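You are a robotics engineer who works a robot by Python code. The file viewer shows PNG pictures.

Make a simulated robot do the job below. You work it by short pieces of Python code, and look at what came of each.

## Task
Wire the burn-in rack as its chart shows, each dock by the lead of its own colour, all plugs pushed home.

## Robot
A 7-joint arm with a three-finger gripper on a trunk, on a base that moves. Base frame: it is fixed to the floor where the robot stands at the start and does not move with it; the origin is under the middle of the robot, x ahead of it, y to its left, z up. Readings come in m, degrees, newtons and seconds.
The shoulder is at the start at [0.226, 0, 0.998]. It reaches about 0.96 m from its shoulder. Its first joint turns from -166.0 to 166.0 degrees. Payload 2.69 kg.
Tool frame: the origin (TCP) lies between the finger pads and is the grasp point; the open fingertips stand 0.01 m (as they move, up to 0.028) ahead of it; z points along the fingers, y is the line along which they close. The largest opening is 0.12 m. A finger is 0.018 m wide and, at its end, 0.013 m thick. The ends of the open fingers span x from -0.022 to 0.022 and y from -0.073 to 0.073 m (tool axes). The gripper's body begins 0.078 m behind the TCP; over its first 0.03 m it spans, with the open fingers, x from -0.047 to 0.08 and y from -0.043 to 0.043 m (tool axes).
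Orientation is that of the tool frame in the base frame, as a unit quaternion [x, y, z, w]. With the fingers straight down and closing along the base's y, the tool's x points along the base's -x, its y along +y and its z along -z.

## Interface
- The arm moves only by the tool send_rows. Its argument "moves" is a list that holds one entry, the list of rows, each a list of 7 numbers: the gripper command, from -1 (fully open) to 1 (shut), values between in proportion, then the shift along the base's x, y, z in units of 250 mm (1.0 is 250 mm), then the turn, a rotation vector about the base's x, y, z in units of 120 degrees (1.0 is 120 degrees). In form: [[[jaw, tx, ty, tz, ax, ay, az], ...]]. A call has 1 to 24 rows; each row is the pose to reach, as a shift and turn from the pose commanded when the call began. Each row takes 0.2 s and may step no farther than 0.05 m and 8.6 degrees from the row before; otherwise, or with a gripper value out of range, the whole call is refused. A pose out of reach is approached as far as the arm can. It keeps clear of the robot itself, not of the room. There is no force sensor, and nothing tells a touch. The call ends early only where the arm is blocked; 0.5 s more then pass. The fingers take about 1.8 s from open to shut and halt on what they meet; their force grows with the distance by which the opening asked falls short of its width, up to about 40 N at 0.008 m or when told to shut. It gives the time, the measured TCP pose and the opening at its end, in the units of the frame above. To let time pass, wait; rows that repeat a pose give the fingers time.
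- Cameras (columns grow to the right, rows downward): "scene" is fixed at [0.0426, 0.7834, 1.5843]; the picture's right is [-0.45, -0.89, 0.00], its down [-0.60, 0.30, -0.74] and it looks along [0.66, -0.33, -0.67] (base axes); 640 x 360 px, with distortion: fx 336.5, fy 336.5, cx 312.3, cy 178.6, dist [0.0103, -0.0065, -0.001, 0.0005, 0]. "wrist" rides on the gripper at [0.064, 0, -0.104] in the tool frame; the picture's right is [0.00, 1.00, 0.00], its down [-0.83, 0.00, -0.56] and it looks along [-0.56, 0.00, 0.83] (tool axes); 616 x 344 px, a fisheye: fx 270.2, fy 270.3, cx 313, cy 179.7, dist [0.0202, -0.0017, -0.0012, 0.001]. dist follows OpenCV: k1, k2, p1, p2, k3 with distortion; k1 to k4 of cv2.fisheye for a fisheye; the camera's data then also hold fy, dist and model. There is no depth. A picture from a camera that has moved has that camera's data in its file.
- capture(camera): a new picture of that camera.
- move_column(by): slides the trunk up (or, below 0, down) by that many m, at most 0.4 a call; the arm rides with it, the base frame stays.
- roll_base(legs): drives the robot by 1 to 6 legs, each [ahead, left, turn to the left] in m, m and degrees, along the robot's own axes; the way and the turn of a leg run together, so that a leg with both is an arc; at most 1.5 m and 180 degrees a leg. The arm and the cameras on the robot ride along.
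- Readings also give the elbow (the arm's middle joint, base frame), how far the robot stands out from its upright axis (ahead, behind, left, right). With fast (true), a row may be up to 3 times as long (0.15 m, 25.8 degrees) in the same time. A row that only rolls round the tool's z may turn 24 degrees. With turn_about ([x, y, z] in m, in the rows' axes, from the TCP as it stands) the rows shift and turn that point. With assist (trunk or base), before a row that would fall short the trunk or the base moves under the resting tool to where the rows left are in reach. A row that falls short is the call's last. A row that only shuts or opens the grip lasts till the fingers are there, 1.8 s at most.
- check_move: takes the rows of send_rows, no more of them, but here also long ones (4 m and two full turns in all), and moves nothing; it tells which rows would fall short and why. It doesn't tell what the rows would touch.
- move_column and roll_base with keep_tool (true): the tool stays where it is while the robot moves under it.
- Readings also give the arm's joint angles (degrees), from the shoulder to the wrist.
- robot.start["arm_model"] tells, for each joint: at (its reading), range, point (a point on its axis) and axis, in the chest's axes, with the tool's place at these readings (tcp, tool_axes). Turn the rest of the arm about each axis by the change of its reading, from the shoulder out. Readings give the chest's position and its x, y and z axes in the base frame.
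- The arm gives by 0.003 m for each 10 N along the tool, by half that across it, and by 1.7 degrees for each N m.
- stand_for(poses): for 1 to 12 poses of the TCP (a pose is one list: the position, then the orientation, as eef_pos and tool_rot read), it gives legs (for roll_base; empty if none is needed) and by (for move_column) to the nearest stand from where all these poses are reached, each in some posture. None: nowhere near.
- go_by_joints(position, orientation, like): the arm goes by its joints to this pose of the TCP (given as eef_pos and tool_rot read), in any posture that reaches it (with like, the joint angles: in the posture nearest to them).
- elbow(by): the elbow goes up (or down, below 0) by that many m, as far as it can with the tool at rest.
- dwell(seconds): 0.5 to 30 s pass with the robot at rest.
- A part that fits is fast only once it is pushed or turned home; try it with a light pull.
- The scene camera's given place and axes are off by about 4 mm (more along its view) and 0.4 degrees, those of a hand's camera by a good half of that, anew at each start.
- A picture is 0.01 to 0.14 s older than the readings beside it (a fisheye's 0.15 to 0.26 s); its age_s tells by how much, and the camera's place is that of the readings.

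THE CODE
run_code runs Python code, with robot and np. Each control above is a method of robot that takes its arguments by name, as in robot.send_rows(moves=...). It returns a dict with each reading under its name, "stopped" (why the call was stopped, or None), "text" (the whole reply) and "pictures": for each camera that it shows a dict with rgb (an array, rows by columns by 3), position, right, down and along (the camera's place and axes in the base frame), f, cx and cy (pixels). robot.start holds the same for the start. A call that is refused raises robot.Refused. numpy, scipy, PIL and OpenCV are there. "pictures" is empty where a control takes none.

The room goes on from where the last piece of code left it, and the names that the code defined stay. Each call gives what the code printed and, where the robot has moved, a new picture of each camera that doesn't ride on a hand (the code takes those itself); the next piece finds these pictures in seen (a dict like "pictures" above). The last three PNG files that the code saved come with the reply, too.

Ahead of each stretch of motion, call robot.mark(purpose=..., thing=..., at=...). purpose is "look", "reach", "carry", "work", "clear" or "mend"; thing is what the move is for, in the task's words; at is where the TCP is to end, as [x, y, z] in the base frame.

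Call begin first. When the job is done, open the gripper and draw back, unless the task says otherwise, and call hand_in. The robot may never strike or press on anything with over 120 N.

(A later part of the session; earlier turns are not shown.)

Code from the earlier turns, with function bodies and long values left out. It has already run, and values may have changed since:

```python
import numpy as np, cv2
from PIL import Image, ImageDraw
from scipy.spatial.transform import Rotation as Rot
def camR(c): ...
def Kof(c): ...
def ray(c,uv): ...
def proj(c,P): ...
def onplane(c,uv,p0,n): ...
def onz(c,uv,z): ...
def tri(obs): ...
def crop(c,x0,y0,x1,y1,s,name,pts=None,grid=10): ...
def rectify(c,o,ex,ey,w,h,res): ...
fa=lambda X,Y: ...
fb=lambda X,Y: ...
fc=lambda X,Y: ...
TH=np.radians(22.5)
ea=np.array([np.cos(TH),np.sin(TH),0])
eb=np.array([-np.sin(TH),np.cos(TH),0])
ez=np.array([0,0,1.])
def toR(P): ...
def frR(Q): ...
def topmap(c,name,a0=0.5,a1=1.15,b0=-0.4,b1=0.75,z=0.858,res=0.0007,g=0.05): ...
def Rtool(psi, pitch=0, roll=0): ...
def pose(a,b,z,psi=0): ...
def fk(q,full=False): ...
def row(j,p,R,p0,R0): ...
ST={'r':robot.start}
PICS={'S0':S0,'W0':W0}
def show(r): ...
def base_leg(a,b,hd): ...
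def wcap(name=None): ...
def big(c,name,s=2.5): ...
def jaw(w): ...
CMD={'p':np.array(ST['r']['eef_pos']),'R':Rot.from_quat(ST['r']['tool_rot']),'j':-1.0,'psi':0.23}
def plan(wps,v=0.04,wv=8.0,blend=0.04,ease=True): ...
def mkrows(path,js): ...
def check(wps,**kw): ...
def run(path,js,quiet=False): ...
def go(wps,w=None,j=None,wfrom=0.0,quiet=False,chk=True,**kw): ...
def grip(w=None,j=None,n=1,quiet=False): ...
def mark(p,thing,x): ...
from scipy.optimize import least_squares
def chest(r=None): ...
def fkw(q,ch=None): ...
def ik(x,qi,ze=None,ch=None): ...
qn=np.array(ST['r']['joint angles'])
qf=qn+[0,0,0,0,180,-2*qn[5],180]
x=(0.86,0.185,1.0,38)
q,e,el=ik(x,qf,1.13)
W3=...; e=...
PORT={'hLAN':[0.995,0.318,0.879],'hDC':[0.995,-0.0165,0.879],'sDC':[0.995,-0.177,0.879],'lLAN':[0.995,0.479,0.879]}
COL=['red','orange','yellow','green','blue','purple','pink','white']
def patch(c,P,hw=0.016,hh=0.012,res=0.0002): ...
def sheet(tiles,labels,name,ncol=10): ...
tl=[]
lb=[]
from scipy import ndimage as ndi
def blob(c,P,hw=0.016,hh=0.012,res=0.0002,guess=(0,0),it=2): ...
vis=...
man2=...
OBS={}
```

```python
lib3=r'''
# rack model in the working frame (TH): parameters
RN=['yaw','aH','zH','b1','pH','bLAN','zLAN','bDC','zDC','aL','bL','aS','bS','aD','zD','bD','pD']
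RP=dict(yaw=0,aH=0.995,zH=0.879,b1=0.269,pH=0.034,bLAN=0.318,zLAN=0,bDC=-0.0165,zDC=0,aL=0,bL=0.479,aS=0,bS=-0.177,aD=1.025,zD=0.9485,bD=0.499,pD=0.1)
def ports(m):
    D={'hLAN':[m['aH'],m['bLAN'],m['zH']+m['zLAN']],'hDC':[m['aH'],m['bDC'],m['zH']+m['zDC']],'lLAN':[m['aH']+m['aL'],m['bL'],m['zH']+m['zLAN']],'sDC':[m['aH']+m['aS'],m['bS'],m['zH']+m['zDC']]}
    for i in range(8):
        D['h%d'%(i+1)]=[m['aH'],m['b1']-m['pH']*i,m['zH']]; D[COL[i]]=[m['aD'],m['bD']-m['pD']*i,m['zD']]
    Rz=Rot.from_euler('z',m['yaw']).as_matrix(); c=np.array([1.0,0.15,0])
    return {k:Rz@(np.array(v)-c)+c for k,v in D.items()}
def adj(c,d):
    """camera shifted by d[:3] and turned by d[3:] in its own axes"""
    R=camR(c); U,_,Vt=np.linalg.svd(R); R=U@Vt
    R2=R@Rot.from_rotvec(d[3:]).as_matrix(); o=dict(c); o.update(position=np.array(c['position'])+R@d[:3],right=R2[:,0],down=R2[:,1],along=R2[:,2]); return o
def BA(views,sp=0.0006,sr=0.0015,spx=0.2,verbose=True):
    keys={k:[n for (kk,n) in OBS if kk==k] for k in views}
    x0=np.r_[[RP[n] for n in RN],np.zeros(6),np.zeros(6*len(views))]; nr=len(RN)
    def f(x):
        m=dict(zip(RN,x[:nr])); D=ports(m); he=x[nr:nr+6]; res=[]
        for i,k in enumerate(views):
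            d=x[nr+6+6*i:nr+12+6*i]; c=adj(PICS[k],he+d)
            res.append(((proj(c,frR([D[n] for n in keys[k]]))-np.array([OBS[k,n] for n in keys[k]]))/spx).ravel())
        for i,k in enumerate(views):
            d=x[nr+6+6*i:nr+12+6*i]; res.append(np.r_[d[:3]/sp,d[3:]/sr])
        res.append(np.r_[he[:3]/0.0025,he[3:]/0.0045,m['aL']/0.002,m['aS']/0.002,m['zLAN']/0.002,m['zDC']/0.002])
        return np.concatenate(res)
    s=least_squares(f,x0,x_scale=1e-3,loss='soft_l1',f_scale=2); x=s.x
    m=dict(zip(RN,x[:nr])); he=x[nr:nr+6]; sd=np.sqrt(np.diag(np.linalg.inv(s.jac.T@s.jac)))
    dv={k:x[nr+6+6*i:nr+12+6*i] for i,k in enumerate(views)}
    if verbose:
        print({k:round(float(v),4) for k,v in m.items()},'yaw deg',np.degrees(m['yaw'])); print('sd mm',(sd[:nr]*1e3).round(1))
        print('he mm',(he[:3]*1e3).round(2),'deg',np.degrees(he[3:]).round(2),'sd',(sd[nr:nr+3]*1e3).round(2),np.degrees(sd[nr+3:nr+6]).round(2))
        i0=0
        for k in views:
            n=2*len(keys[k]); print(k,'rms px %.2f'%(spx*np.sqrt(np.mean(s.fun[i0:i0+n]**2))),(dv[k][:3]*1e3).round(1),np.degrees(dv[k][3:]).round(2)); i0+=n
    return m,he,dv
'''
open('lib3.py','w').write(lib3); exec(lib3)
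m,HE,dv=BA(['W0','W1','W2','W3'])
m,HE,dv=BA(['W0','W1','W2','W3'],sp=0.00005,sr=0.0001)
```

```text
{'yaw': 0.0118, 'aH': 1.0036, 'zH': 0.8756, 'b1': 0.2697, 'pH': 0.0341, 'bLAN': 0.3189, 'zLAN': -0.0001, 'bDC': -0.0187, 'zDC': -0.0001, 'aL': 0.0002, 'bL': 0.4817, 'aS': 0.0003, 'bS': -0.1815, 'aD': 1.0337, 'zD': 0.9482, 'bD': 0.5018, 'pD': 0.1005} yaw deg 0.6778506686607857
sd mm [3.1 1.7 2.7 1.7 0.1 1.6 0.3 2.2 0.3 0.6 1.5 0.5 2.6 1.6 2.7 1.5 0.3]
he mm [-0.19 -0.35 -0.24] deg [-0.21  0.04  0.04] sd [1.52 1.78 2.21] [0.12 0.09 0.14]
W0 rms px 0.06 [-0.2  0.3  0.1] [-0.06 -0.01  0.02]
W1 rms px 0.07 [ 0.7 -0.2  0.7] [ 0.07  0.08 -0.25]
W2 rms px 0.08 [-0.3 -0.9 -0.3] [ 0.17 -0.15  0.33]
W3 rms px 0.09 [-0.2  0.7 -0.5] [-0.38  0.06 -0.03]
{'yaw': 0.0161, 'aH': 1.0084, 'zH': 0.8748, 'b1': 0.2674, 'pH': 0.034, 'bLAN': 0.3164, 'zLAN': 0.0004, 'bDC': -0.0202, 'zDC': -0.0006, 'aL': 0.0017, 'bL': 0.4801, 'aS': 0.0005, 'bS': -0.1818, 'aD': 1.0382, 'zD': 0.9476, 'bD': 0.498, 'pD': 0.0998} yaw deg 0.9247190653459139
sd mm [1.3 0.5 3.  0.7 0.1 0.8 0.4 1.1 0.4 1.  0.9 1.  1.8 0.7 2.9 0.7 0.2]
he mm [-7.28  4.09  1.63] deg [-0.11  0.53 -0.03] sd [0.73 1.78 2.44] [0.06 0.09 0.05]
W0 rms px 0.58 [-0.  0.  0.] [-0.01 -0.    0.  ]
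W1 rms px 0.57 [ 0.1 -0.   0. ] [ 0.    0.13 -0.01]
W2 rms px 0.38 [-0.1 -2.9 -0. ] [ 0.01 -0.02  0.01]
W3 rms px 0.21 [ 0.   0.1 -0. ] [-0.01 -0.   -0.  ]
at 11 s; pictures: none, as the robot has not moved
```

```python
ang=np.arctan2(0.555,0.8318)
CT=dict(W3); CT.update(position=np.array([0.064,0,-0.104]),right=np.array([0.0,1,0]),down=np.array([-np.cos(ang),0,-np.sin(ang)]),along=np.array([-np.sin(ang),0,np.cos(ang)]))
f8=lambda X,Y:(240+X/8-.5,90+Y/8-.5)
for nm,uv,xx in [('th rear',f8(294,289),0.009),('th front',f8(310,535),-0.009),('pair rear',f8(874,100),0.022),('pair front',f8(834,695),-0.022),('pair2 rear',f8(850,478),-0.004)]:
    print(nm,onplane(CT,uv,[xx,0,0],[1,0,0]).round(4), onplane(CT,uv,[0,0.0179*(1 if 'pair' in nm else -1),0],[0,1,0]).round(4))
m,HE,dv=BA(['W0','W1','W2','W3'],sp=0.0008,sr=0.003)
AC={k:adj(PICS[k],HE+dv[k]) for k in dv}
def topcrop(c,a,b,z,psi=0,hw=0.03,hl=0.03,res=0.0002):
    e1=frR([np.cos(np.radians(psi)),np.sin(np.radians(psi)),0]); e2=np.cross(ez,e1)
    return rectify(c,frR([a,b,z])+e1*hl+e2*hw,-e2,-e1,2*hw,2*hl,res)
tl=[];lb=[]
for z in (0.856,0.860,0.864):
  for k in ['W1','W2','W3']:
    tl.append(topcrop(AC[k],0.915,0.225,z,38,0.03,0.03)); lb.append('%s %.3f'%(k,z))
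sheet(tl,lb,'a.png',3)
```

```text
th rear [[ 0.009  -0.0198  0.0308]] [[ 0.0142 -0.0179  0.0181]]
th front [[-0.009  -0.0196  0.0291]] [[-0.0027 -0.0179  0.0176]]
pair rear [[0.022  0.0186 0.0318]] [[0.0236 0.0179 0.0266]]
pair front [[-0.022   0.018   0.0284]] [[-0.0213  0.0179  0.0274]]
pair2 rear [[-0.004   0.0181  0.0281]] [[-0.0034  0.0179  0.027 ]]
{'yaw': 0.0129, 'aH': 1.0026, 'zH': 0.8757, 'b1': 0.2709, 'pH': 0.0341, 'bLAN': 0.32, 'zLAN': -0.0001, 'bDC': -0.0169, 'zDC': -0.0001, 'aL': 0.0001, 'bL': 0.4825, 'aS': 0.0001, 'bS': -0.1795, 'aD': 1.0327, 'zD': 0.9481, 'bD': 0.5027, 'pD': 0.1003} yaw deg 0.7377956007574851
sd mm [3.7 2.  2.8 1.9 0.1 1.8 0.3 2.4 0.3 0.6 1.7 0.5 2.9 2.  2.8 1.6 0.3]
he mm [ 0.79 -0.23 -0.14] deg [-0.14  0.06 -0.01] sd [1.69 1.9  2.25] [0.17 0.12 0.17]
W0 rms px 0.05 [-0.2  0.2  0.1] [-0.08 -0.01  0.01]
W1 rms px 0.06 [ 0.6 -0.1  0.8] [ 0.1   0.05 -0.25]
W2 rms px 0.06 [-0.  -0.4 -0.4] [ 0.28 -0.17  0.37]
W3 rms px 0.06 [-0.2  0.3 -0.4] [-0.51  0.15 -0.06]
at 11 s; pictures: a.png
```

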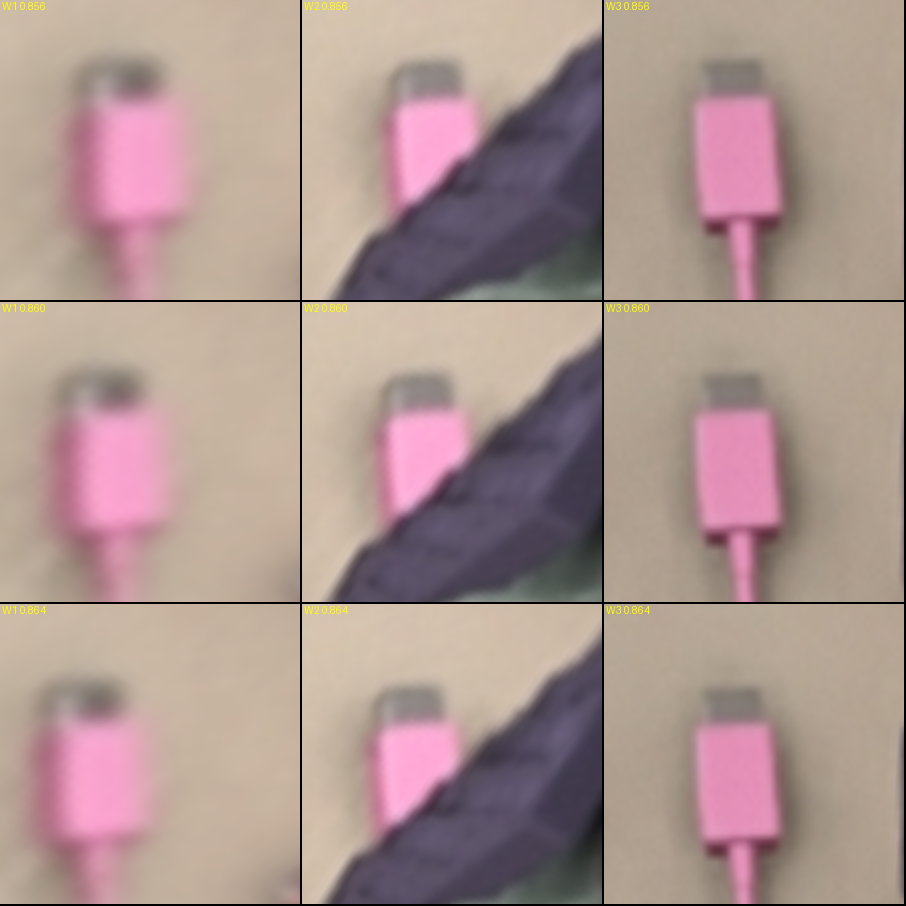

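```python
lib3=lib3.replace("m['zLAN']/0.002,m['zDC']/0.002]","m['zLAN']/0.0005,m['zDC']/0.0005,(m['pH']-0.034)/2e-5,(m['pD']-0.1)/5e-5]").replace("m['aL']/0.002,m['aS']/0.002","m['aL']/0.0005,m['aS']/0.0005")
open('lib3.py','w').write(lib3); exec(lib3)
m,HE,dv=BA(['W0','W1','W2','W3'],sp=0.0008,sr=0.003)
AC={k:adj(PICS[k],HE+dv[k]) for k in dv}
def face(c,m,b0,b1,z0,z1,da=0,res=0.00025):
    Rz=Rot.from_euler('z',m['yaw']).as_matrix(); cc=np.array([1.0,0.15,0])
    o=frR(Rz@(np.array([m['aH']+da,b1,z1])-cc)+cc); e=frR(Rz@[0,-1,0])
    im=Image.fromarray(rectify(c,o,e,-ez,b1-b0,z1-z0,res)); d=ImageDraw.Draw(im)
    for z in np.arange(np.ceil(z0/0.005)*0.005,z1,0.005):
        Y=(z1-z)/res; d.text((12,Y-5),'%.3f'%z,fill=(255,0,0))
        for X in range(0,im.size[0],150): d.line([(X,Y),(X+10,Y)],fill=(255,0,0))
    return np.array(im)
sheet([face(AC[k],m,-0.05,0.35,0.835,0.925) for k in ['W1','W2','W3']],['W1','W2','W3'],'a.png',1)
```

```text
{'yaw': 0.0128, 'aH': 1.0018, 'zH': 0.8763, 'b1': 0.2716, 'pH': 0.034, 'bLAN': 0.3207, 'zLAN': -0.0, 'bDC': -0.0155, 'zDC': -0.0001, 'aL': 0.0, 'bL': 0.4827, 'aS': 0.0, 'bS': -0.1776, 'aD': 1.0317, 'zD': 0.9486, 'bD': 0.5028, 'pD': 0.1} yaw deg 0.7315633438663995
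sd mm [3.7 1.7 2.7 1.7 0.  1.7 0.2 1.7 0.2 0.4 1.7 0.4 1.9 1.6 2.8 1.7 0. ]
he mm [1.64 0.07 0.06] deg [-0.11  0.06 -0.01] sd [1.37 1.87 2.24] [0.16 0.12 0.17]
W0 rms px 0.05 [-0.1  0.2  0.1] [-0.08  0.01 -0.01]
W1 rms px 0.06 [ 0.3 -0.1  1. ] [ 0.1   0.03 -0.24]
W2 rms px 0.06 [ 0.  -0.5 -0.6] [ 0.29 -0.18  0.38]
W3 rms px 0.06 [-0.1  0.3 -0.4] [-0.53  0.15 -0.06]
at 11 s; pictures: a.png
```

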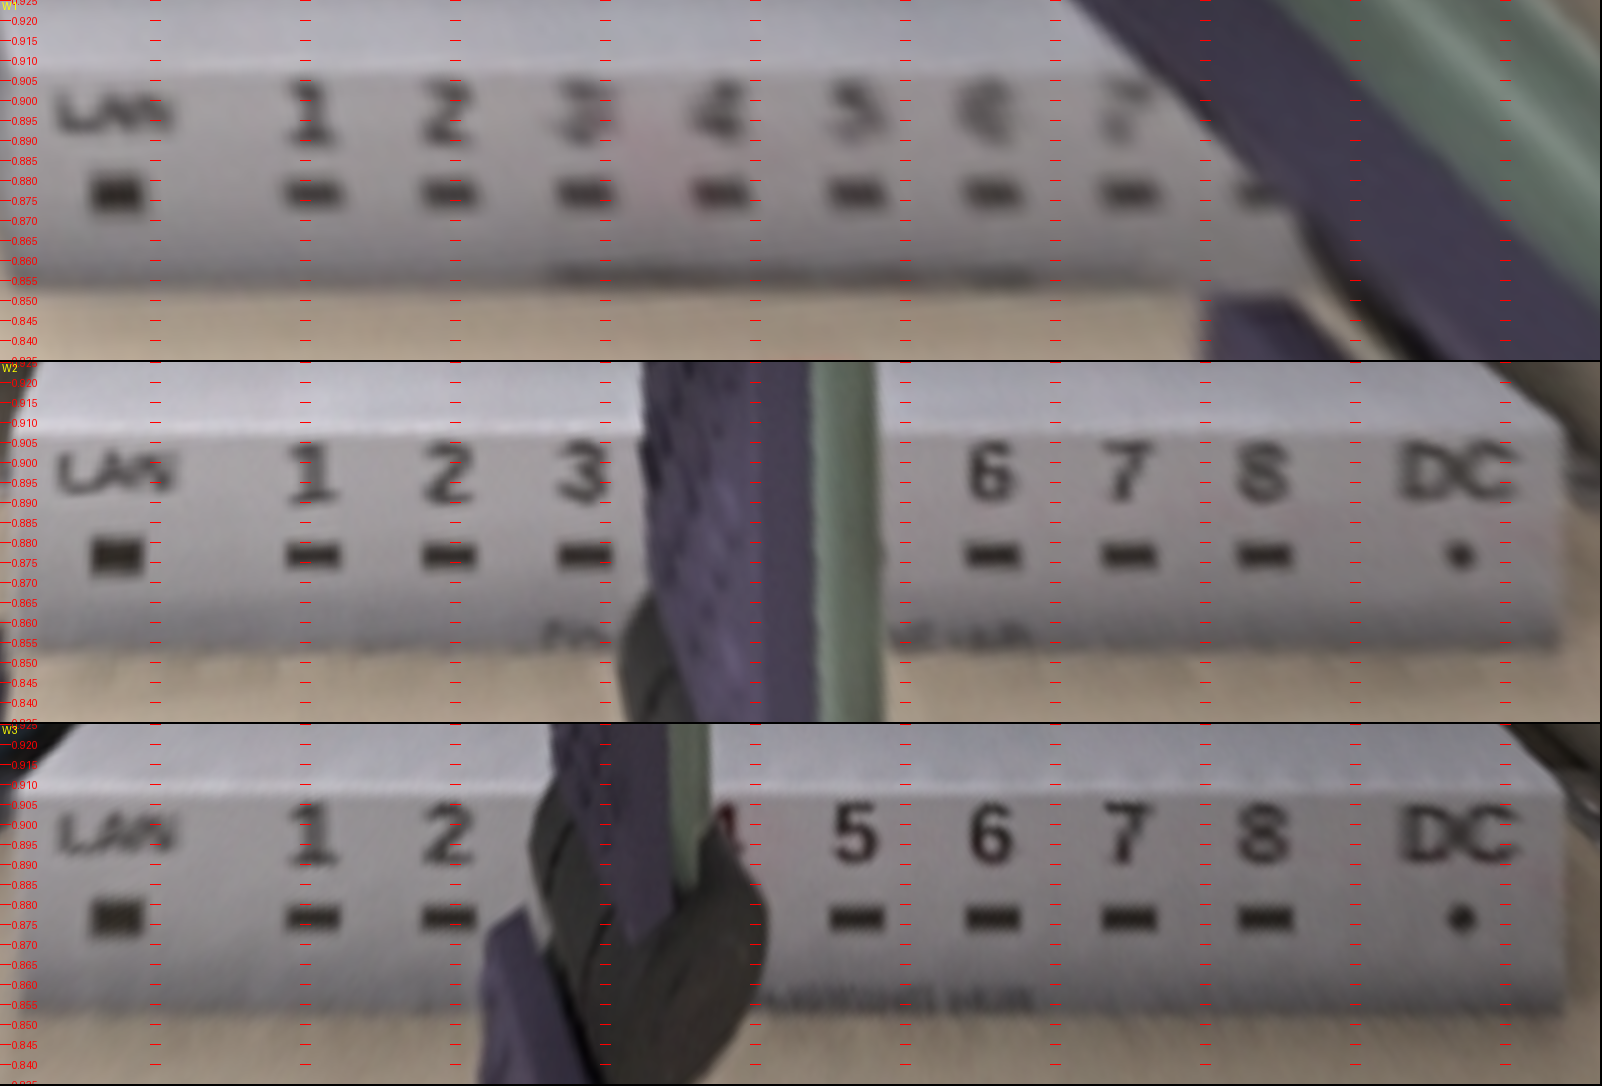

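```python
Dw={k:frR(v) for k,v in ports(m).items()}
TH=TH+m['yaw']; ea=np.array([np.cos(TH),np.sin(TH),0]); eb=np.array([-np.sin(TH),np.cos(TH),0]); RK=np.array([ea,eb,ez]).T
PORT={k:toR(v) for k,v in Dw.items()}
for k,v in PORT.items(): print(k,v.round(4))
ZT=PORT['h1'][2]-0.024
RP.update(yaw=0,aH=PORT['h1'][0],zH=PORT['h1'][2],b1=PORT['h1'][1],bLAN=PORT['hLAN'][1],bDC=PORT['hDC'][1],bL=PORT['lLAN'][1],bS=PORT['sDC'][1],aD=PORT['red'][0],zD=PORT['red'][2],bD=PORT['red'][1])
CMD['psi']=37.3
PM=np.array([0.064,0,-0.104]); RM=camR(CT)
def ypr(R):
    e=(Rot.from_euler('z',-TH)*R*Rot.from_quat([0,1,0,0]).inv()).as_euler('ZYX',degrees=True); return np.array([e[0],-e[1],e[2]])
def toolof(c):
    R=Rot.from_matrix(camR(c)@RM.T); return np.r_[toR(np.array(c['position'])-R.apply(PM)),ypr(R)]
def eefof(c): return np.r_[toR(c['eef']),ypr(Rot.from_quat(c['rot']))]
def camat(x,c):
    R=Rtool(*x[3:]); M=R.as_matrix()@RM; o=dict(c); o.update(position=frR(x[:3])+R.apply(PM),right=M[:,0],down=M[:,1],along=M[:,2]); return o
for k in AC:
    print(k,'pnp',toolof(AC[k]).round(4),'\n   cam-pnp',((toolof(PICS[k])-toolof(AC[k]))*[1e3,1e3,1e3,1,1,1]).round(2),' eef-pnp',((eefof(PICS[k])-toolof(AC[k]))*[1e3,1e3,1e3,1,1,1]).round(2))
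print('cmd',toR(CMD['p']),ypr(CMD['R']))
tl=[topcrop(AC[k],0.918,0.2155,ZT+0.008,39,0.025,0.025,0.0001) for k in ['W1','W2','W3']]
sheet(tl,['1','2','3'],'a.png',3)
```

```text
hLAN [1.0036 0.3079 0.8763]
hDC [ 1.0036 -0.0282  0.8763]
lLAN [1.0037 0.4699 0.8763]
sDC [ 1.0037 -0.1904  0.8763]
h1 [1.0036 0.2589 0.8763]
red [1.0336 0.49   0.9486]
h2 [1.0036 0.2249 0.8763]
orange [1.0336 0.39   0.9486]
h3 [1.0036 0.1909 0.8763]
yellow [1.0336 0.29   0.9486]
h4 [1.0036 0.1569 0.8763]
green [1.0336 0.19   0.9486]
h5 [1.0036 0.1229 0.8763]
blue [1.0336 0.09   0.9486]
h6 [1.0036 0.0889 0.8763]
purple [ 1.0336 -0.0101  0.9486]
h7 [1.0036 0.0549 0.8763]
pink [ 1.0336 -0.1101  0.9486]
h8 [1.0036 0.0209 0.8763]
white [ 1.0336 -0.2101  0.9486]
W0 pnp [  0.4786   0.0639   1.1466 -22.9876   0.1199   0.0405] 
   cam-pnp [-1.34 -1.31 -0.23 -0.06 -0.19 -0.05]  eef-pnp [-0.95 -1.48  1.25 -0.24 -0.12 -0.04]
W1 pnp [ 0.6348  0.4204  1.1465 -0.0662  0.0417 -0.0026] 
   cam-pnp [-0.62 -2.08  0.86 -0.26 -0.01  0.06]  eef-pnp [-0.48 -3.37  0.93 -0.43 -0.04  0.  ]
W2 pnp [ 0.8027  0.2454  1.0295  7.3484 -0.2244  0.2944] 
   cam-pnp [ 1.2  -1.29 -0.02  0.38  0.18 -0.1 ]  eef-pnp [ 1.41 -2.01  0.83  0.02  0.17 -0.04]
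W3 pnp [ 0.863   0.1788  0.9996 37.8306  0.6108  0.1142] 
   cam-pnp [ 0.19 -2.4  -1.25 -0.18 -0.65 -0.13]  eef-pnp [-1.22 -3.57  1.19 -0.39 -0.87 -0.1 ]
cmd [0.86229195 0.17400458 1.        ] [37.26843666 -0.          0.        ]
at 11 s; pictures: a.png
```

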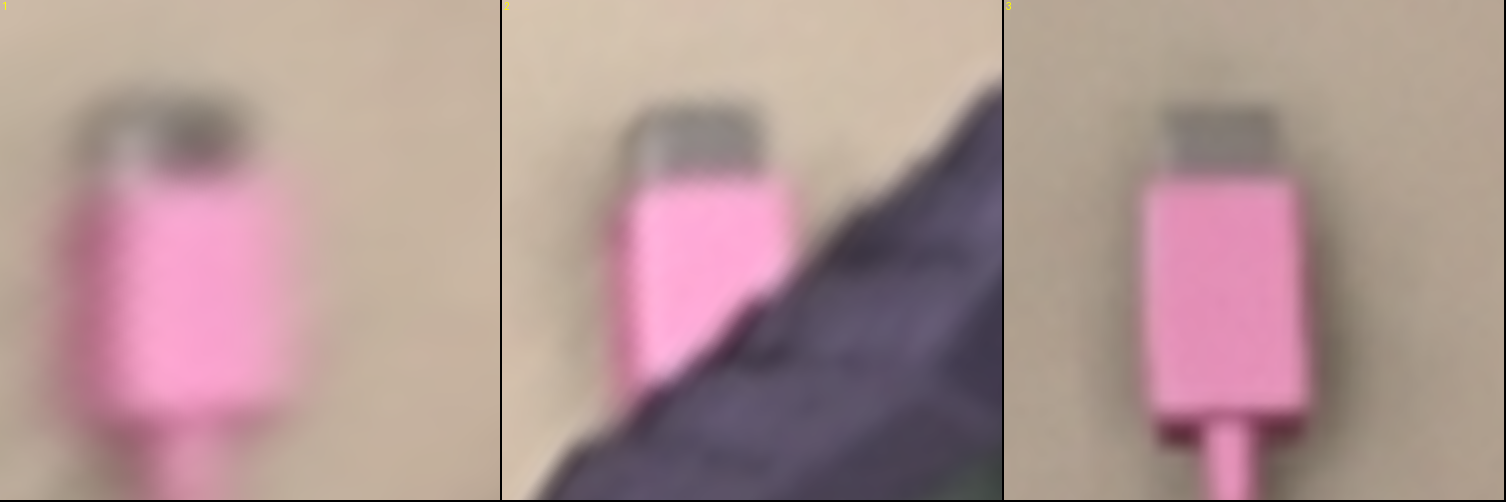

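```python
def uvec(psi): return np.array([np.cos(np.radians(psi)),np.sin(np.radians(psi)),0]),np.array([-np.sin(np.radians(psi)),np.cos(np.radians(psi)),0])
e1,e2=uvec(39); F=np.array([0.918,0.2155,0])+0.0072*e1+0.0028*e2; print(F)
e1,e2=uvec(40.5); T=F-0.0235*e1-0.003*e2
go([(T[0],T[1],ZT+0.028+0.022,40.5)],w=0.031)
W4=wcap('W4'); big(W4,'a.png'); crop(W4,250,90,380,220,8,'b.png')
print(toolof(W4),eefof(W4),CMD['x'])
```

```text
[0.92183335 0.22220712 0.        ]
t 11.9 tcp [0.904  0.2051 0.9017] ypr [40.37  0.29  0.18] w 0.0314 q [51.8, 106.6, -81.1, 107.1, 108.7, -93.6, 16.4] elb [ 0.68  -0.076  1.103] stop None
[ 0.90454598  0.20497447  0.90048749 40.56317779 -0.28168719  0.23553143] [ 0.90397912  0.20505316  0.9017     40.36672408 -0.29214021  0.1811288 ] [ 0.90591216  0.20466387  0.90233635 40.5         0.          0.        ]
at 12 s; pictures: scene, a.png, b.png
```

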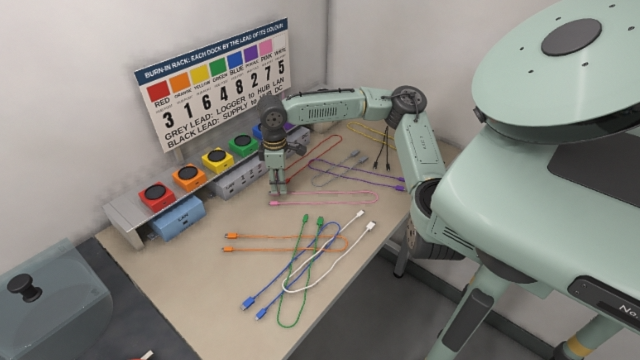

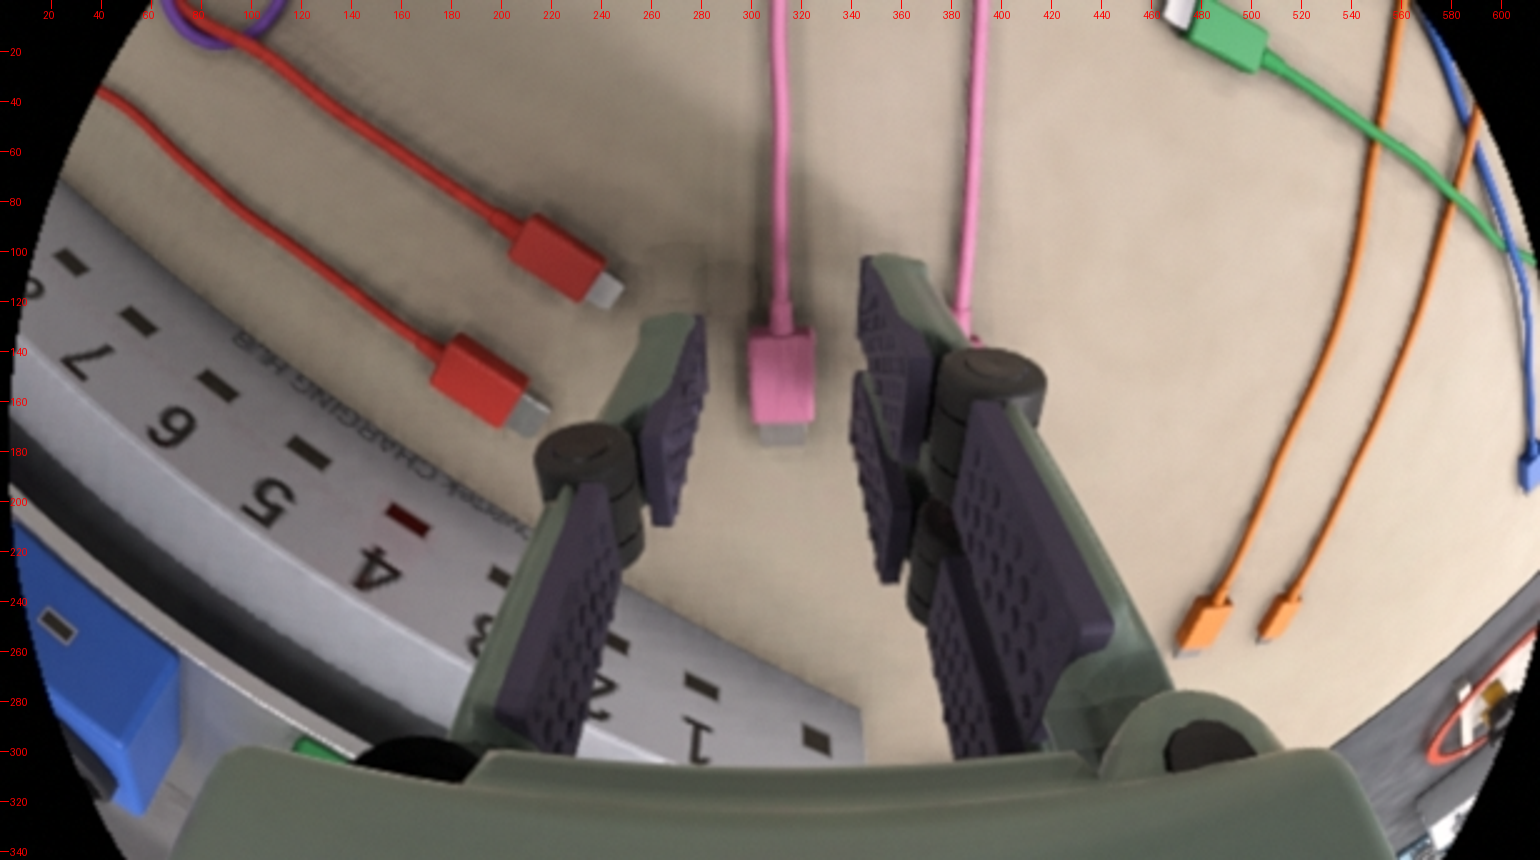

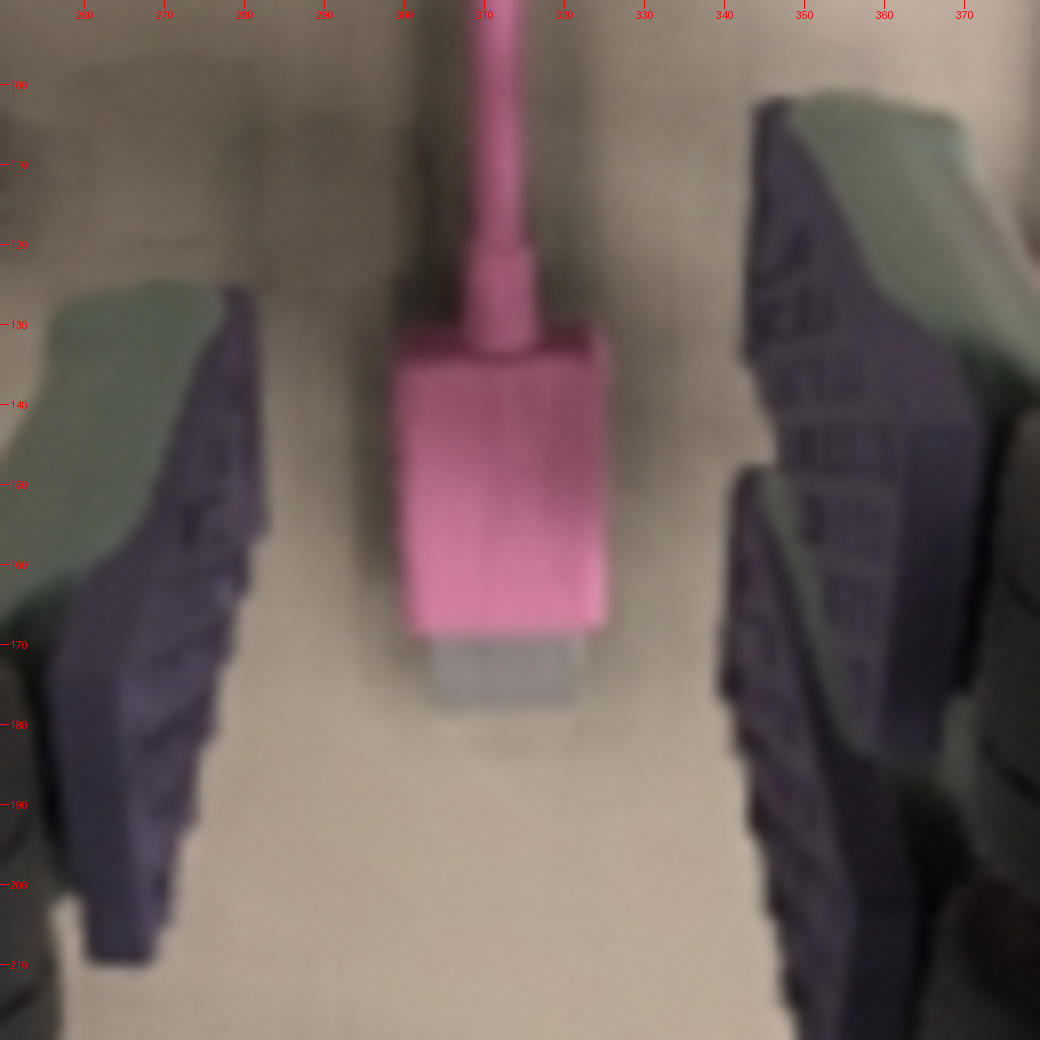

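```python
def addobs(k,names,c=None):
    c=c or adj(PICS[k],HE)
    for n in names:
        uv,Q,sz=blob(c,PORT[n]); OBS[k,n]=uv; print(k,n,((Q-PORT[n])*1e3).round(2),(np.array(sz)*[1e3,1e3,1]).round(1))
addobs('W4',['h8','h7','h6','h5','h4','h1','hLAN','blue'])
m,HE,dv=BA(['W0','W1','W2','W3','W4'],sp=0.0008,sr=0.003)
AC={k:adj(PICS[k],HE+dv[k]) for k in dv}
for k in AC:
    print(k,'pnp',toolof(AC[k]).round(4),'\n   cam-pnp',((toolof(PICS[k])-toolof(AC[k]))*[1e3,1e3,1e3,1,1,1]).round(2),' eef-pnp',((eefof(PICS[k])-toolof(AC[k]))*[1e3,1e3,1e3,1,1,1]).round(2))
g8=lambda X,Y:(250+X/8-.5,90+Y/8-.5)
for nm,a,b in [('FL',f8(516,544),g8(408,634)),('FR',f8(637,543),g8(607,633)),('RL',f8(498,382),g8(392,364)),('RR',f8(628,380),g8(606,360)),('tipL',f8(533,592),g8(432,708)),('tipR',f8(621,590),g8(577,707))]:
    P,e=tri([(AC['W3'],a),(AC['W4'],b)]); print(nm,toR(P).round(4),e, toR(onz(AC['W4'],b,m['zH']-0.016)).round(4))
for k in AC: print(k,toR(onz(AC[k],[proj(AC['W4'],frR(F))[0]],0.86)) if 0 else '',end='')
tl=[topcrop(AC[k],F[0],F[1],m['zH']-0.016,40.5,0.025,0.025,0.0001) for k in ['W2','W3','W4']]
sheet(tl,['2','3','4'],'a.png',3)
```

```text
W4 h8 [0.   0.71 0.17] [13.2  5.8 77.5]
W4 h7 [0.   0.62 0.2 ] [12.9  5.5 78.7]
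W4 h6 [0.   0.5  0.27] [13.   5.5 78.7]
W4 h5 [0.   0.25 0.27] [13.   5.5 83. ]
W4 h4 [0.   0.17 0.37] [ 12.8   5.3 102.7]
W4 h1 [ 0.   -0.28  0.49] [ 12.8   5.4 107.9]
W4 hLAN [ 0.   -0.44  0.49] [ 12.7   8.9 100.3]
W4 blue [  0.   -13.61  10.15] [28.5 21.4  1.3]
{'yaw': 0.001, 'aH': 1.0039, 'zH': 0.876, 'b1': 0.2588, 'pH': 0.034, 'bLAN': 0.3078, 'zLAN': -0.0001, 'bDC': -0.0285, 'zDC': -0.0001, 'aL': 0.0001, 'bL': 0.4698, 'aS': -0.0, 'bS': -0.1908, 'aD': 1.0337, 'zD': 0.9484, 'bD': 0.4898, 'pD': 0.1} yaw deg 0.05548168969912567
sd mm [3.5 1.4 2.6 1.4 0.  1.5 0.2 1.5 0.2 0.4 1.4 0.4 1.7 1.4 2.7 1.4 0. ]
he mm [1.58 0.38 0.25] deg [-0.02  0.06 -0.02] sd [1.2  1.79 2.21] [0.14 0.12 0.17]
W0 rms px 0.04 [0.  0.3 0.1] [-0.15  0.   -0.03]
W1 rms px 0.07 [ 0.2 -0.1  1.2] [ 0.04  0.02 -0.26]
W2 rms px 0.07 [-0.1 -0.9 -0.4] [ 0.19 -0.19  0.37]
W3 rms px 0.11 [-0.1 -0.1 -0.3] [-0.64  0.13 -0.09]
W4 rms px 5.92 [ 0.1  0.7 -0.3] [0.3  0.04 0.07]
W0 pnp [  0.4789   0.0638   1.1467 -22.9698   0.0984   0.0142] 
   cam-pnp [-1.64 -1.16 -0.29 -0.07 -0.17 -0.02]  eef-pnp [-1.25 -1.32  1.18 -0.26 -0.1  -0.01]
W1 pnp [ 0.6352  0.4202  1.1463 -0.0521  0.0025 -0.0234] 
   cam-pnp [-1.06 -1.93  1.08 -0.27  0.02  0.08]  eef-pnp [-0.92 -3.22  1.14 -0.45 -0.    0.02]
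W2 pnp [ 0.8029  0.2452  1.0292  7.3645 -0.2243  0.2826] 
   cam-pnp [ 0.99 -1.15  0.29  0.36  0.18 -0.09]  eef-pnp [ 1.19 -1.87  1.14  0.    0.17 -0.03]
W3 pnp [ 0.8632  0.1788  0.9993 37.8426  0.6188  0.0816] 
   cam-pnp [ 0.01 -2.34 -0.91 -0.19 -0.65 -0.1 ]  eef-pnp [-1.4  -3.51  1.53 -0.4  -0.87 -0.06]
W4 pnp [ 0.9035  0.2066  0.9009 40.5774 -0.564   0.3454] 
   cam-pnp [ 1.   -1.67 -0.37 -0.01  0.28 -0.11]  eef-pnp [ 0.43 -1.59  0.84 -0.21  0.27 -0.16]
FL [0.9243 0.2148 0.8645] [array([-0.1,  0.1]), array([ 0.1, -0.1])] [[0.9266 0.2164 0.86  ]]
FR [0.9179 0.2297 0.8566] [array([ 0. , -0.1]), array([-0.1,  0.2])] [[0.9164 0.2282 0.86  ]]
RL [0.9133 0.2033 0.8498] [array([0.1, 0. ]), array([-0.1, -0. ])] [[0.9095 0.2009 0.86  ]]
RR [0.9    0.2138 0.8572] [array([-0.1, -0.2]), array([0.2, 0.4])] [[0.8991 0.2126 0.86  ]]
tipL [0.9324 0.2235 0.8566] [array([-0.,  0.]), array([ 0., -0.])] [[0.9307 0.2222 0.86  ]]
tipR [0.9248 0.2325 0.8566] [array([ 0.1, -0.1]), array([-0.1,  0.2])] [[0.9231 0.231  0.86  ]]
W0 W1 W2 W3 W4
at 12 s; pictures: a.png
```

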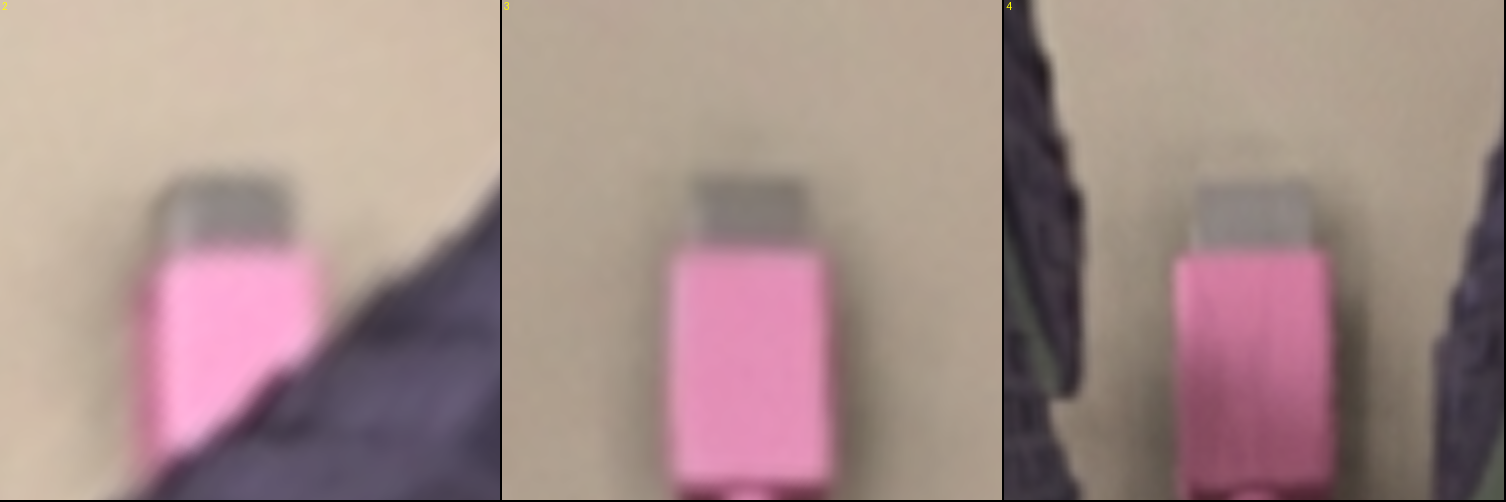

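```python
lib4=r'''
PSZ={'A':(0.0130,0.0055),'LAN':(0.0127,0.009),'DC':(0.0063,0.0063),'C':(0.0093,0.0036)}
def ptype(n): return 'C' if n in COL else 'LAN' if 'LAN' in n else 'DC' if 'DC' in n else 'A'
def portfit(c,n,rng=0.004,sig=0.8):
    P=PORT[n]; ty=ptype(n); w,h=PSZ[ty]; H,W=c['rgb'].shape[:2]
    mg=0.0035
    cs=proj(c,frR([P+[0,sb*(w/2+mg+rng),sz*(h/2+mg+rng)] for sb in(-1,1) for sz in(-1,1)]))
    u0,v0=np.floor(cs.min(0)).astype(int)-3; u1,v1=np.ceil(cs.max(0)).astype(int)+4
    uc=proj(c,frR(P))[0]
    if not(6<uc[0]<W-6 and 6<uc[1]<H-6) or (u1-u0)>160 or (v1-v0)>160: return None
    u0=max(u0,0);v0=max(v0,0);u1=min(u1,W);v1=min(v1,H)
    ss=2; us=(np.arange((u1-u0)*ss)+.5)/ss-.5+u0; vs=(np.arange((v1-v0)*ss)+.5)/ss-.5+v0
    U,V=np.meshgrid(us,vs); Q=toR(onplane(c,np.c_[U.ravel(),V.ravel()],frR(P),ea))-P
    B=Q[:,1].reshape(U.shape); Z=Q[:,2].reshape(U.shape)
    pb=np.hypot(*np.gradient(B)).mean(); pz=np.hypot(*np.gradient(Z)).mean()
    dn=lambda A:A.reshape(A.shape[0]//ss,ss,A.shape[1]//ss,ss).mean((1,3))
    Bd,Zd=dn(B),dn(Z); I=c['rgb'][v0:v1,u0:u1].astype(float)
    def mask(db,dz,w,h):
        if ty=='DC': M=np.clip((w/2-np.hypot(B-db,Z-dz))/pz+.5,0,1)
        else: M=np.clip((w/2-abs(B-db))/pb+.5,0,1)*np.clip((h/2-abs(Z-dz))/pz+.5,0,1)
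        return dn(cv2.GaussianBlur(M,(0,0),sig*ss))
    def fit(d,d0):
        sel=(abs(Bd-d0[0])<w/2+mg)&(abs(Zd-d0[1])<h/2+mg)
        if sel.sum()<12: return None
        cols=[mask(d[0],d[1],w,h)[sel],np.ones(sel.sum()),Bd[sel]*100,Zd[sel]*100]
        if ty=='C': cols.append(mask(d[0],d[1],w+0.0016,h+0.0016)[sel])
        A=np.array(cols).T; co=np.linalg.lstsq(A,I[sel],rcond=None)[0]; r=I[sel]-A@co
        A0=A[:,1:4]; r0=I[sel]-A0@np.linalg.lstsq(A0,I[sel],rcond=None)[0]
        return r.ravel(),np.sqrt((r**2).sum()/max((r0**2).sum(),1)),co
    best=None
    for db in np.arange(-rng,rng+1e-9,0.001):
        for dz in np.arange(-rng,rng+1e-9,0.001):
            o=fit((db,dz),(db,dz))
            if o and o[2][0].mean()<-12 and(best is None or o[1]<best[0]): best=(o[1],np.array([db,dz]))
    if best is None: return None
    d=best[1]
    for _ in range(2):
        d0=d.copy()
        if fit(d0,d0) is None: return None
        d=least_squares(lambda x:fit(x*1e-3,d0)[0],d0*1e3,diff_step=None,max_nfev=15).x*1e-3
    o=fit(d,d)
    if o is None: return None
    return proj(c,frR(P+[0,d[0],d[1]]))[0],d,o[1],o[2][0].mean()
def autoobs(k,c=None,rng=0.004,qmax=0.3,verbose=True,names=None):
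    c=c or adj(PICS[k],HE); out=[]
    for kk in [kk for kk in OBS if kk[0]==k]: del OBS[kk]
    for n in (names or PORT):
        o=portfit(c,n,rng)
        if o and o[2]<qmax and o[3]<-15 and abs(o[1]).max()<rng+0.001:
            OBS[k,n]=o[0]; out.append('%s(%.1f,%.1f q%.2f)'%(n,o[1][0]*1e3,o[1][1]*1e3,o[2]))
    if verbose: print(k,' '.join(out))
'''
open('lib4.py','w').write(lib4); exec(lib4)
import time
W4b=wcap('W4b'); print(W4b['position']-W4['position'],W4b['along']-W4['along'],W4['age_s'],W4b['age_s'],np.abs(W4b['rgb'].astype(int)-W4['rgb']).mean())
t=time.time()
for k in ['W0','W1','W2','W3','W4']: autoobs(k,AC[k],0.002)
autoobs('W4b',AC['W4'],0.002); print(time.time()-t)
```

```text
[0. 0. 0.] [0. 0. 0.] 0.213 0.213 11.457285689117084
W0 hDC(-0.0,0.2 q0.06) lLAN(-0.4,0.1 q0.11) sDC(-0.2,-0.0 q0.10) red(0.1,-0.6 q0.28) orange(-0.0,-0.3 q0.20) h3(0.1,0.1 q0.12) h4(0.0,0.1 q0.12) h5(0.0,0.1 q0.11) h6(0.1,0.0 q0.14) h7(-0.2,0.2 q0.13) h8(0.3,0.1 q0.15)
W1 hLAN(-0.0,-0.1 q0.10) lLAN(-0.1,-0.1 q0.08) h1(-0.1,-0.0 q0.15) h2(-0.2,-0.1 q0.10) orange(-0.0,-0.0 q0.20) h3(0.1,0.1 q0.09) yellow(-0.0,-0.1 q0.18) h4(0.2,0.1 q0.11) h5(0.1,0.0 q0.11) h6(0.1,0.1 q0.07) h7(-0.2,0.1 q0.13) pink(1.5,0.1 q0.17)
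W2 hLAN(-0.2,0.0 q0.10) hDC(0.5,0.3 q0.10) sDC(0.8,0.4 q0.17) h1(-0.1,0.1 q0.13) h2(-0.1,0.0 q0.08) h3(-0.1,0.1 q0.09) yellow(-0.1,-0.3 q0.18) green(-0.1,-0.3 q0.25) blue(0.1,-0.2 q0.18) h6(0.1,0.2 q0.11) purple(0.1,-0.2 q0.18) h7(0.1,0.2 q0.10) pink(0.3,-0.0 q0.08) h8(0.2,0.3 q0.13) white(0.3,0.0 q0.07)
W3 hLAN(-0.3,0.2 q0.09) hDC(0.1,0.2 q0.11) h1(-0.2,0.1 q0.09) h2(-0.0,0.1 q0.14) yellow(-0.4,-0.3 q0.27) h5(0.1,0.1 q0.11) blue(0.2,-0.0 q0.21) h6(-0.0,0.1 q0.10) purple(0.2,0.1 q0.19) h7(-0.0,0.1 q0.11) h8(-0.0,0.1 q0.11)
W4 hLAN(-0.3,-0.3 q0.09) h1(-0.1,-0.2 q0.07) h4(0.2,-0.0 q0.08) h5(0.2,0.0 q0.08) h6(0.4,0.1 q0.09) h7(0.4,0.2 q0.08) h8(0.4,0.3 q0.11)
W4b hLAN(-0.3,-0.3 q0.09) h1(-0.1,-0.2 q0.07) h4(0.2,-0.0 q0.08) h5(0.2,0.0 q0.08) h6(0.4,0.1 q0.09) h7(0.4,0.2 q0.08) h8(0.4,0.3 q0.11)
3.847623586654663
at 12 s; pictures: none, as the robot has not moved
```

```python
for kk in [kk for kk in OBS if kk[0]=='W4b']: del OBS[kk]
print(proj(AC['W4'],frR(PORT['blue'])),portfit(AC['W4'],'blue',0.004))
o=portfit(AC['W4'],'blue',0.004)
if o: OBS['W4','blue']=o[0]
VW=['W0','W1','W2','W3','W4']
m,HE,dv=BA(VW,sp=0.0008,sr=0.003,spx=0.1)
AC={k:adj(PICS[k],HE+dv[k]) for k in dv}
for k in AC:
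    print(k,'pnp',toolof(AC[k]).round(4),'\n   cam-pnp',((toolof(PICS[k])-toolof(AC[k]))*[1e3,1e3,1e3,1,1,1]).round(2),' eef-pnp',((eefof(PICS[k])-toolof(AC[k]))*[1e3,1e3,1e3,1,1,1]).round(2))
crop(W4b,0,220,70,290,10,'a.png',pts=proj(AC['W4'],frR([PORT['blue']])))
```

```text
[[ 21.52812423 249.42619103]] (array([ 22.43732312, 249.82568149]), array([ 0.00065525, -0.00019739]), np.float64(0.3794486670419282), np.float64(-99.8065306976426))
{'yaw': -0.0005, 'aH': 1.0034, 'zH': 0.8763, 'b1': 0.2598, 'pH': 0.034, 'bLAN': 0.3089, 'zLAN': -0.0, 'bDC': -0.0272, 'zDC': -0.0, 'aL': 0.0002, 'bL': 0.4708, 'aS': 0.0001, 'bS': -0.1894, 'aD': 1.0334, 'zD': 0.9484, 'bD': 0.4909, 'pD': 0.1} yaw deg -0.031206465392416855
sd mm [3.3 1.3 2.6 1.4 0.  1.4 0.1 1.4 0.1 0.3 1.3 0.2 1.5 1.3 2.6 1.4 0. ]
he mm [2.54 0.05 0.05] deg [-0.07  0.06 -0.01] sd [1.06 1.74 2.19] [0.13 0.12 0.16]
W0 rms px 0.05 [-0.3  0.3  0.1] [-0.06  0.02 -0.01]
W1 rms px 0.06 [ 0.8 -0.3  1.2] [ 0.05 -0.01 -0.18]
W2 rms px 0.03 [ 0.  -0.1 -0.8] [ 0.35 -0.17  0.42]
W3 rms px 0.04 [-0.4 -0.1 -0.1] [-0.7   0.18 -0.11]
W4 rms px 0.03 [ 0.2  0.2 -0.2] [0.05 0.01 0.  ]
W0 pnp [  0.4788   0.0646   1.1467 -22.9767   0.0666   0.053 ] 
   cam-pnp [-1.53 -1.94 -0.24 -0.07 -0.14 -0.06]  eef-pnp [-1.13 -2.1   1.24 -0.25 -0.07 -0.05]
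W1 pnp [ 0.6348  0.4217  1.1462 -0.1336  0.0536 -0.0069] 
   cam-pnp [-0.58 -3.43  1.16 -0.19 -0.03  0.07]  eef-pnp [-0.44 -4.73  1.23 -0.37 -0.05  0.01]
W2 pnp [ 0.8026  0.2463  1.0298  7.3306 -0.3227  0.3274] 
   cam-pnp [ 1.26 -2.22 -0.31  0.39  0.28 -0.13]  eef-pnp [ 1.46 -2.94  0.54  0.04  0.27 -0.08]
W3 pnp [ 0.8626  0.1794  0.9992 37.8901  0.7355  0.1188] 
   cam-pnp [ 0.62 -2.92 -0.86 -0.24 -0.77 -0.14]  eef-pnp [-0.79 -4.09  1.58 -0.45 -0.99 -0.1 ]
W4 pnp [ 0.9028  0.2072  0.9008 40.6134 -0.2531  0.2948] 
   cam-pnp [ 1.77 -2.26 -0.32 -0.05 -0.03 -0.06]  eef-pnp [ 1.2  -2.19  0.9  -0.25 -0.04 -0.11]
at 12 s; pictures: a.png
```

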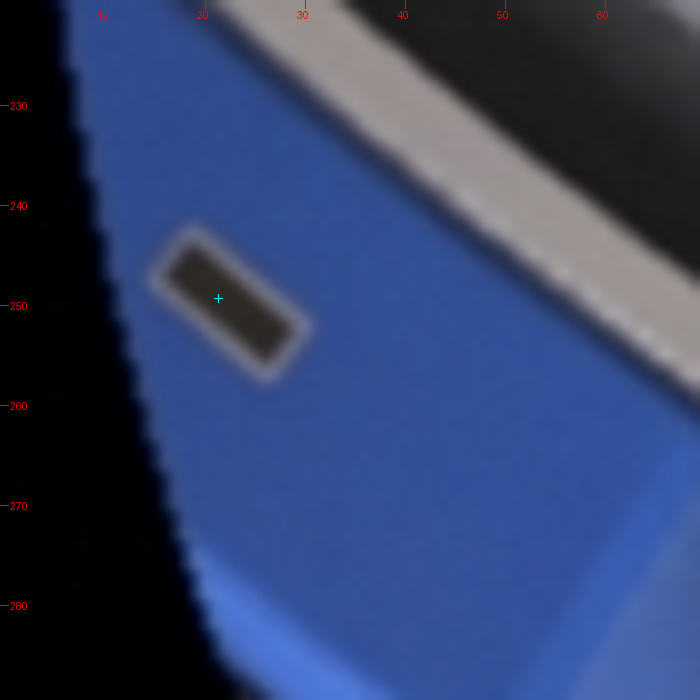

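```python
pts={'r_r':g8(755,99),'r_f':g8(744,360),'f_r':g8(737,468),'f_f':g8(719,697),'t_r':g8(256,288),'t_f':g8(269,535)}
tn={}
for k,uv in pts.items():
    d=ray(CT,uv)[0]; tn[k]=d[:2]/d[2]; print(k,tn[k].round(4))
c_r=(tn['r_r'][0]+tn['r_f'][0])/2; c_f=(tn['f_r'][0]+tn['f_f'][0])/2; c_t=(tn['t_r'][0]+tn['t_f'][0])/2
print(c_r,c_t,c_f,'D',0.026/(c_r-c_f),'widths',[(tn[a][0]-tn[b][0])*0.132 for a,b in [('r_r','r_f'),('t_r','t_f'),('f_r','f_f')]],'open',(np.mean([tn[k][1] for k in tn if k[0]!='t'])-np.mean([tn[k][1] for k in tn if k[0]=='t'])))
crop(W4b,270,90,370,190,12,'a.png',pts=list(pts.values()))
```

```text
r_r [-0.3091  0.1182]
r_f [-0.4473  0.1194]
f_r [-0.5089  0.119 ]
f_f [-0.6509  0.1168]
t_r [-0.4078 -0.1255]
t_f [-0.5486 -0.1264]
-0.3782230517657281 -0.4781924537691342 -0.5798755387654796 D 0.12893468554162707 widths [np.float64(0.01824729205443039), np.float64(0.0185916987491747), np.float64(0.018740302565096394)] open 0.24430995220211188
at 12 s; pictures: a.png
```

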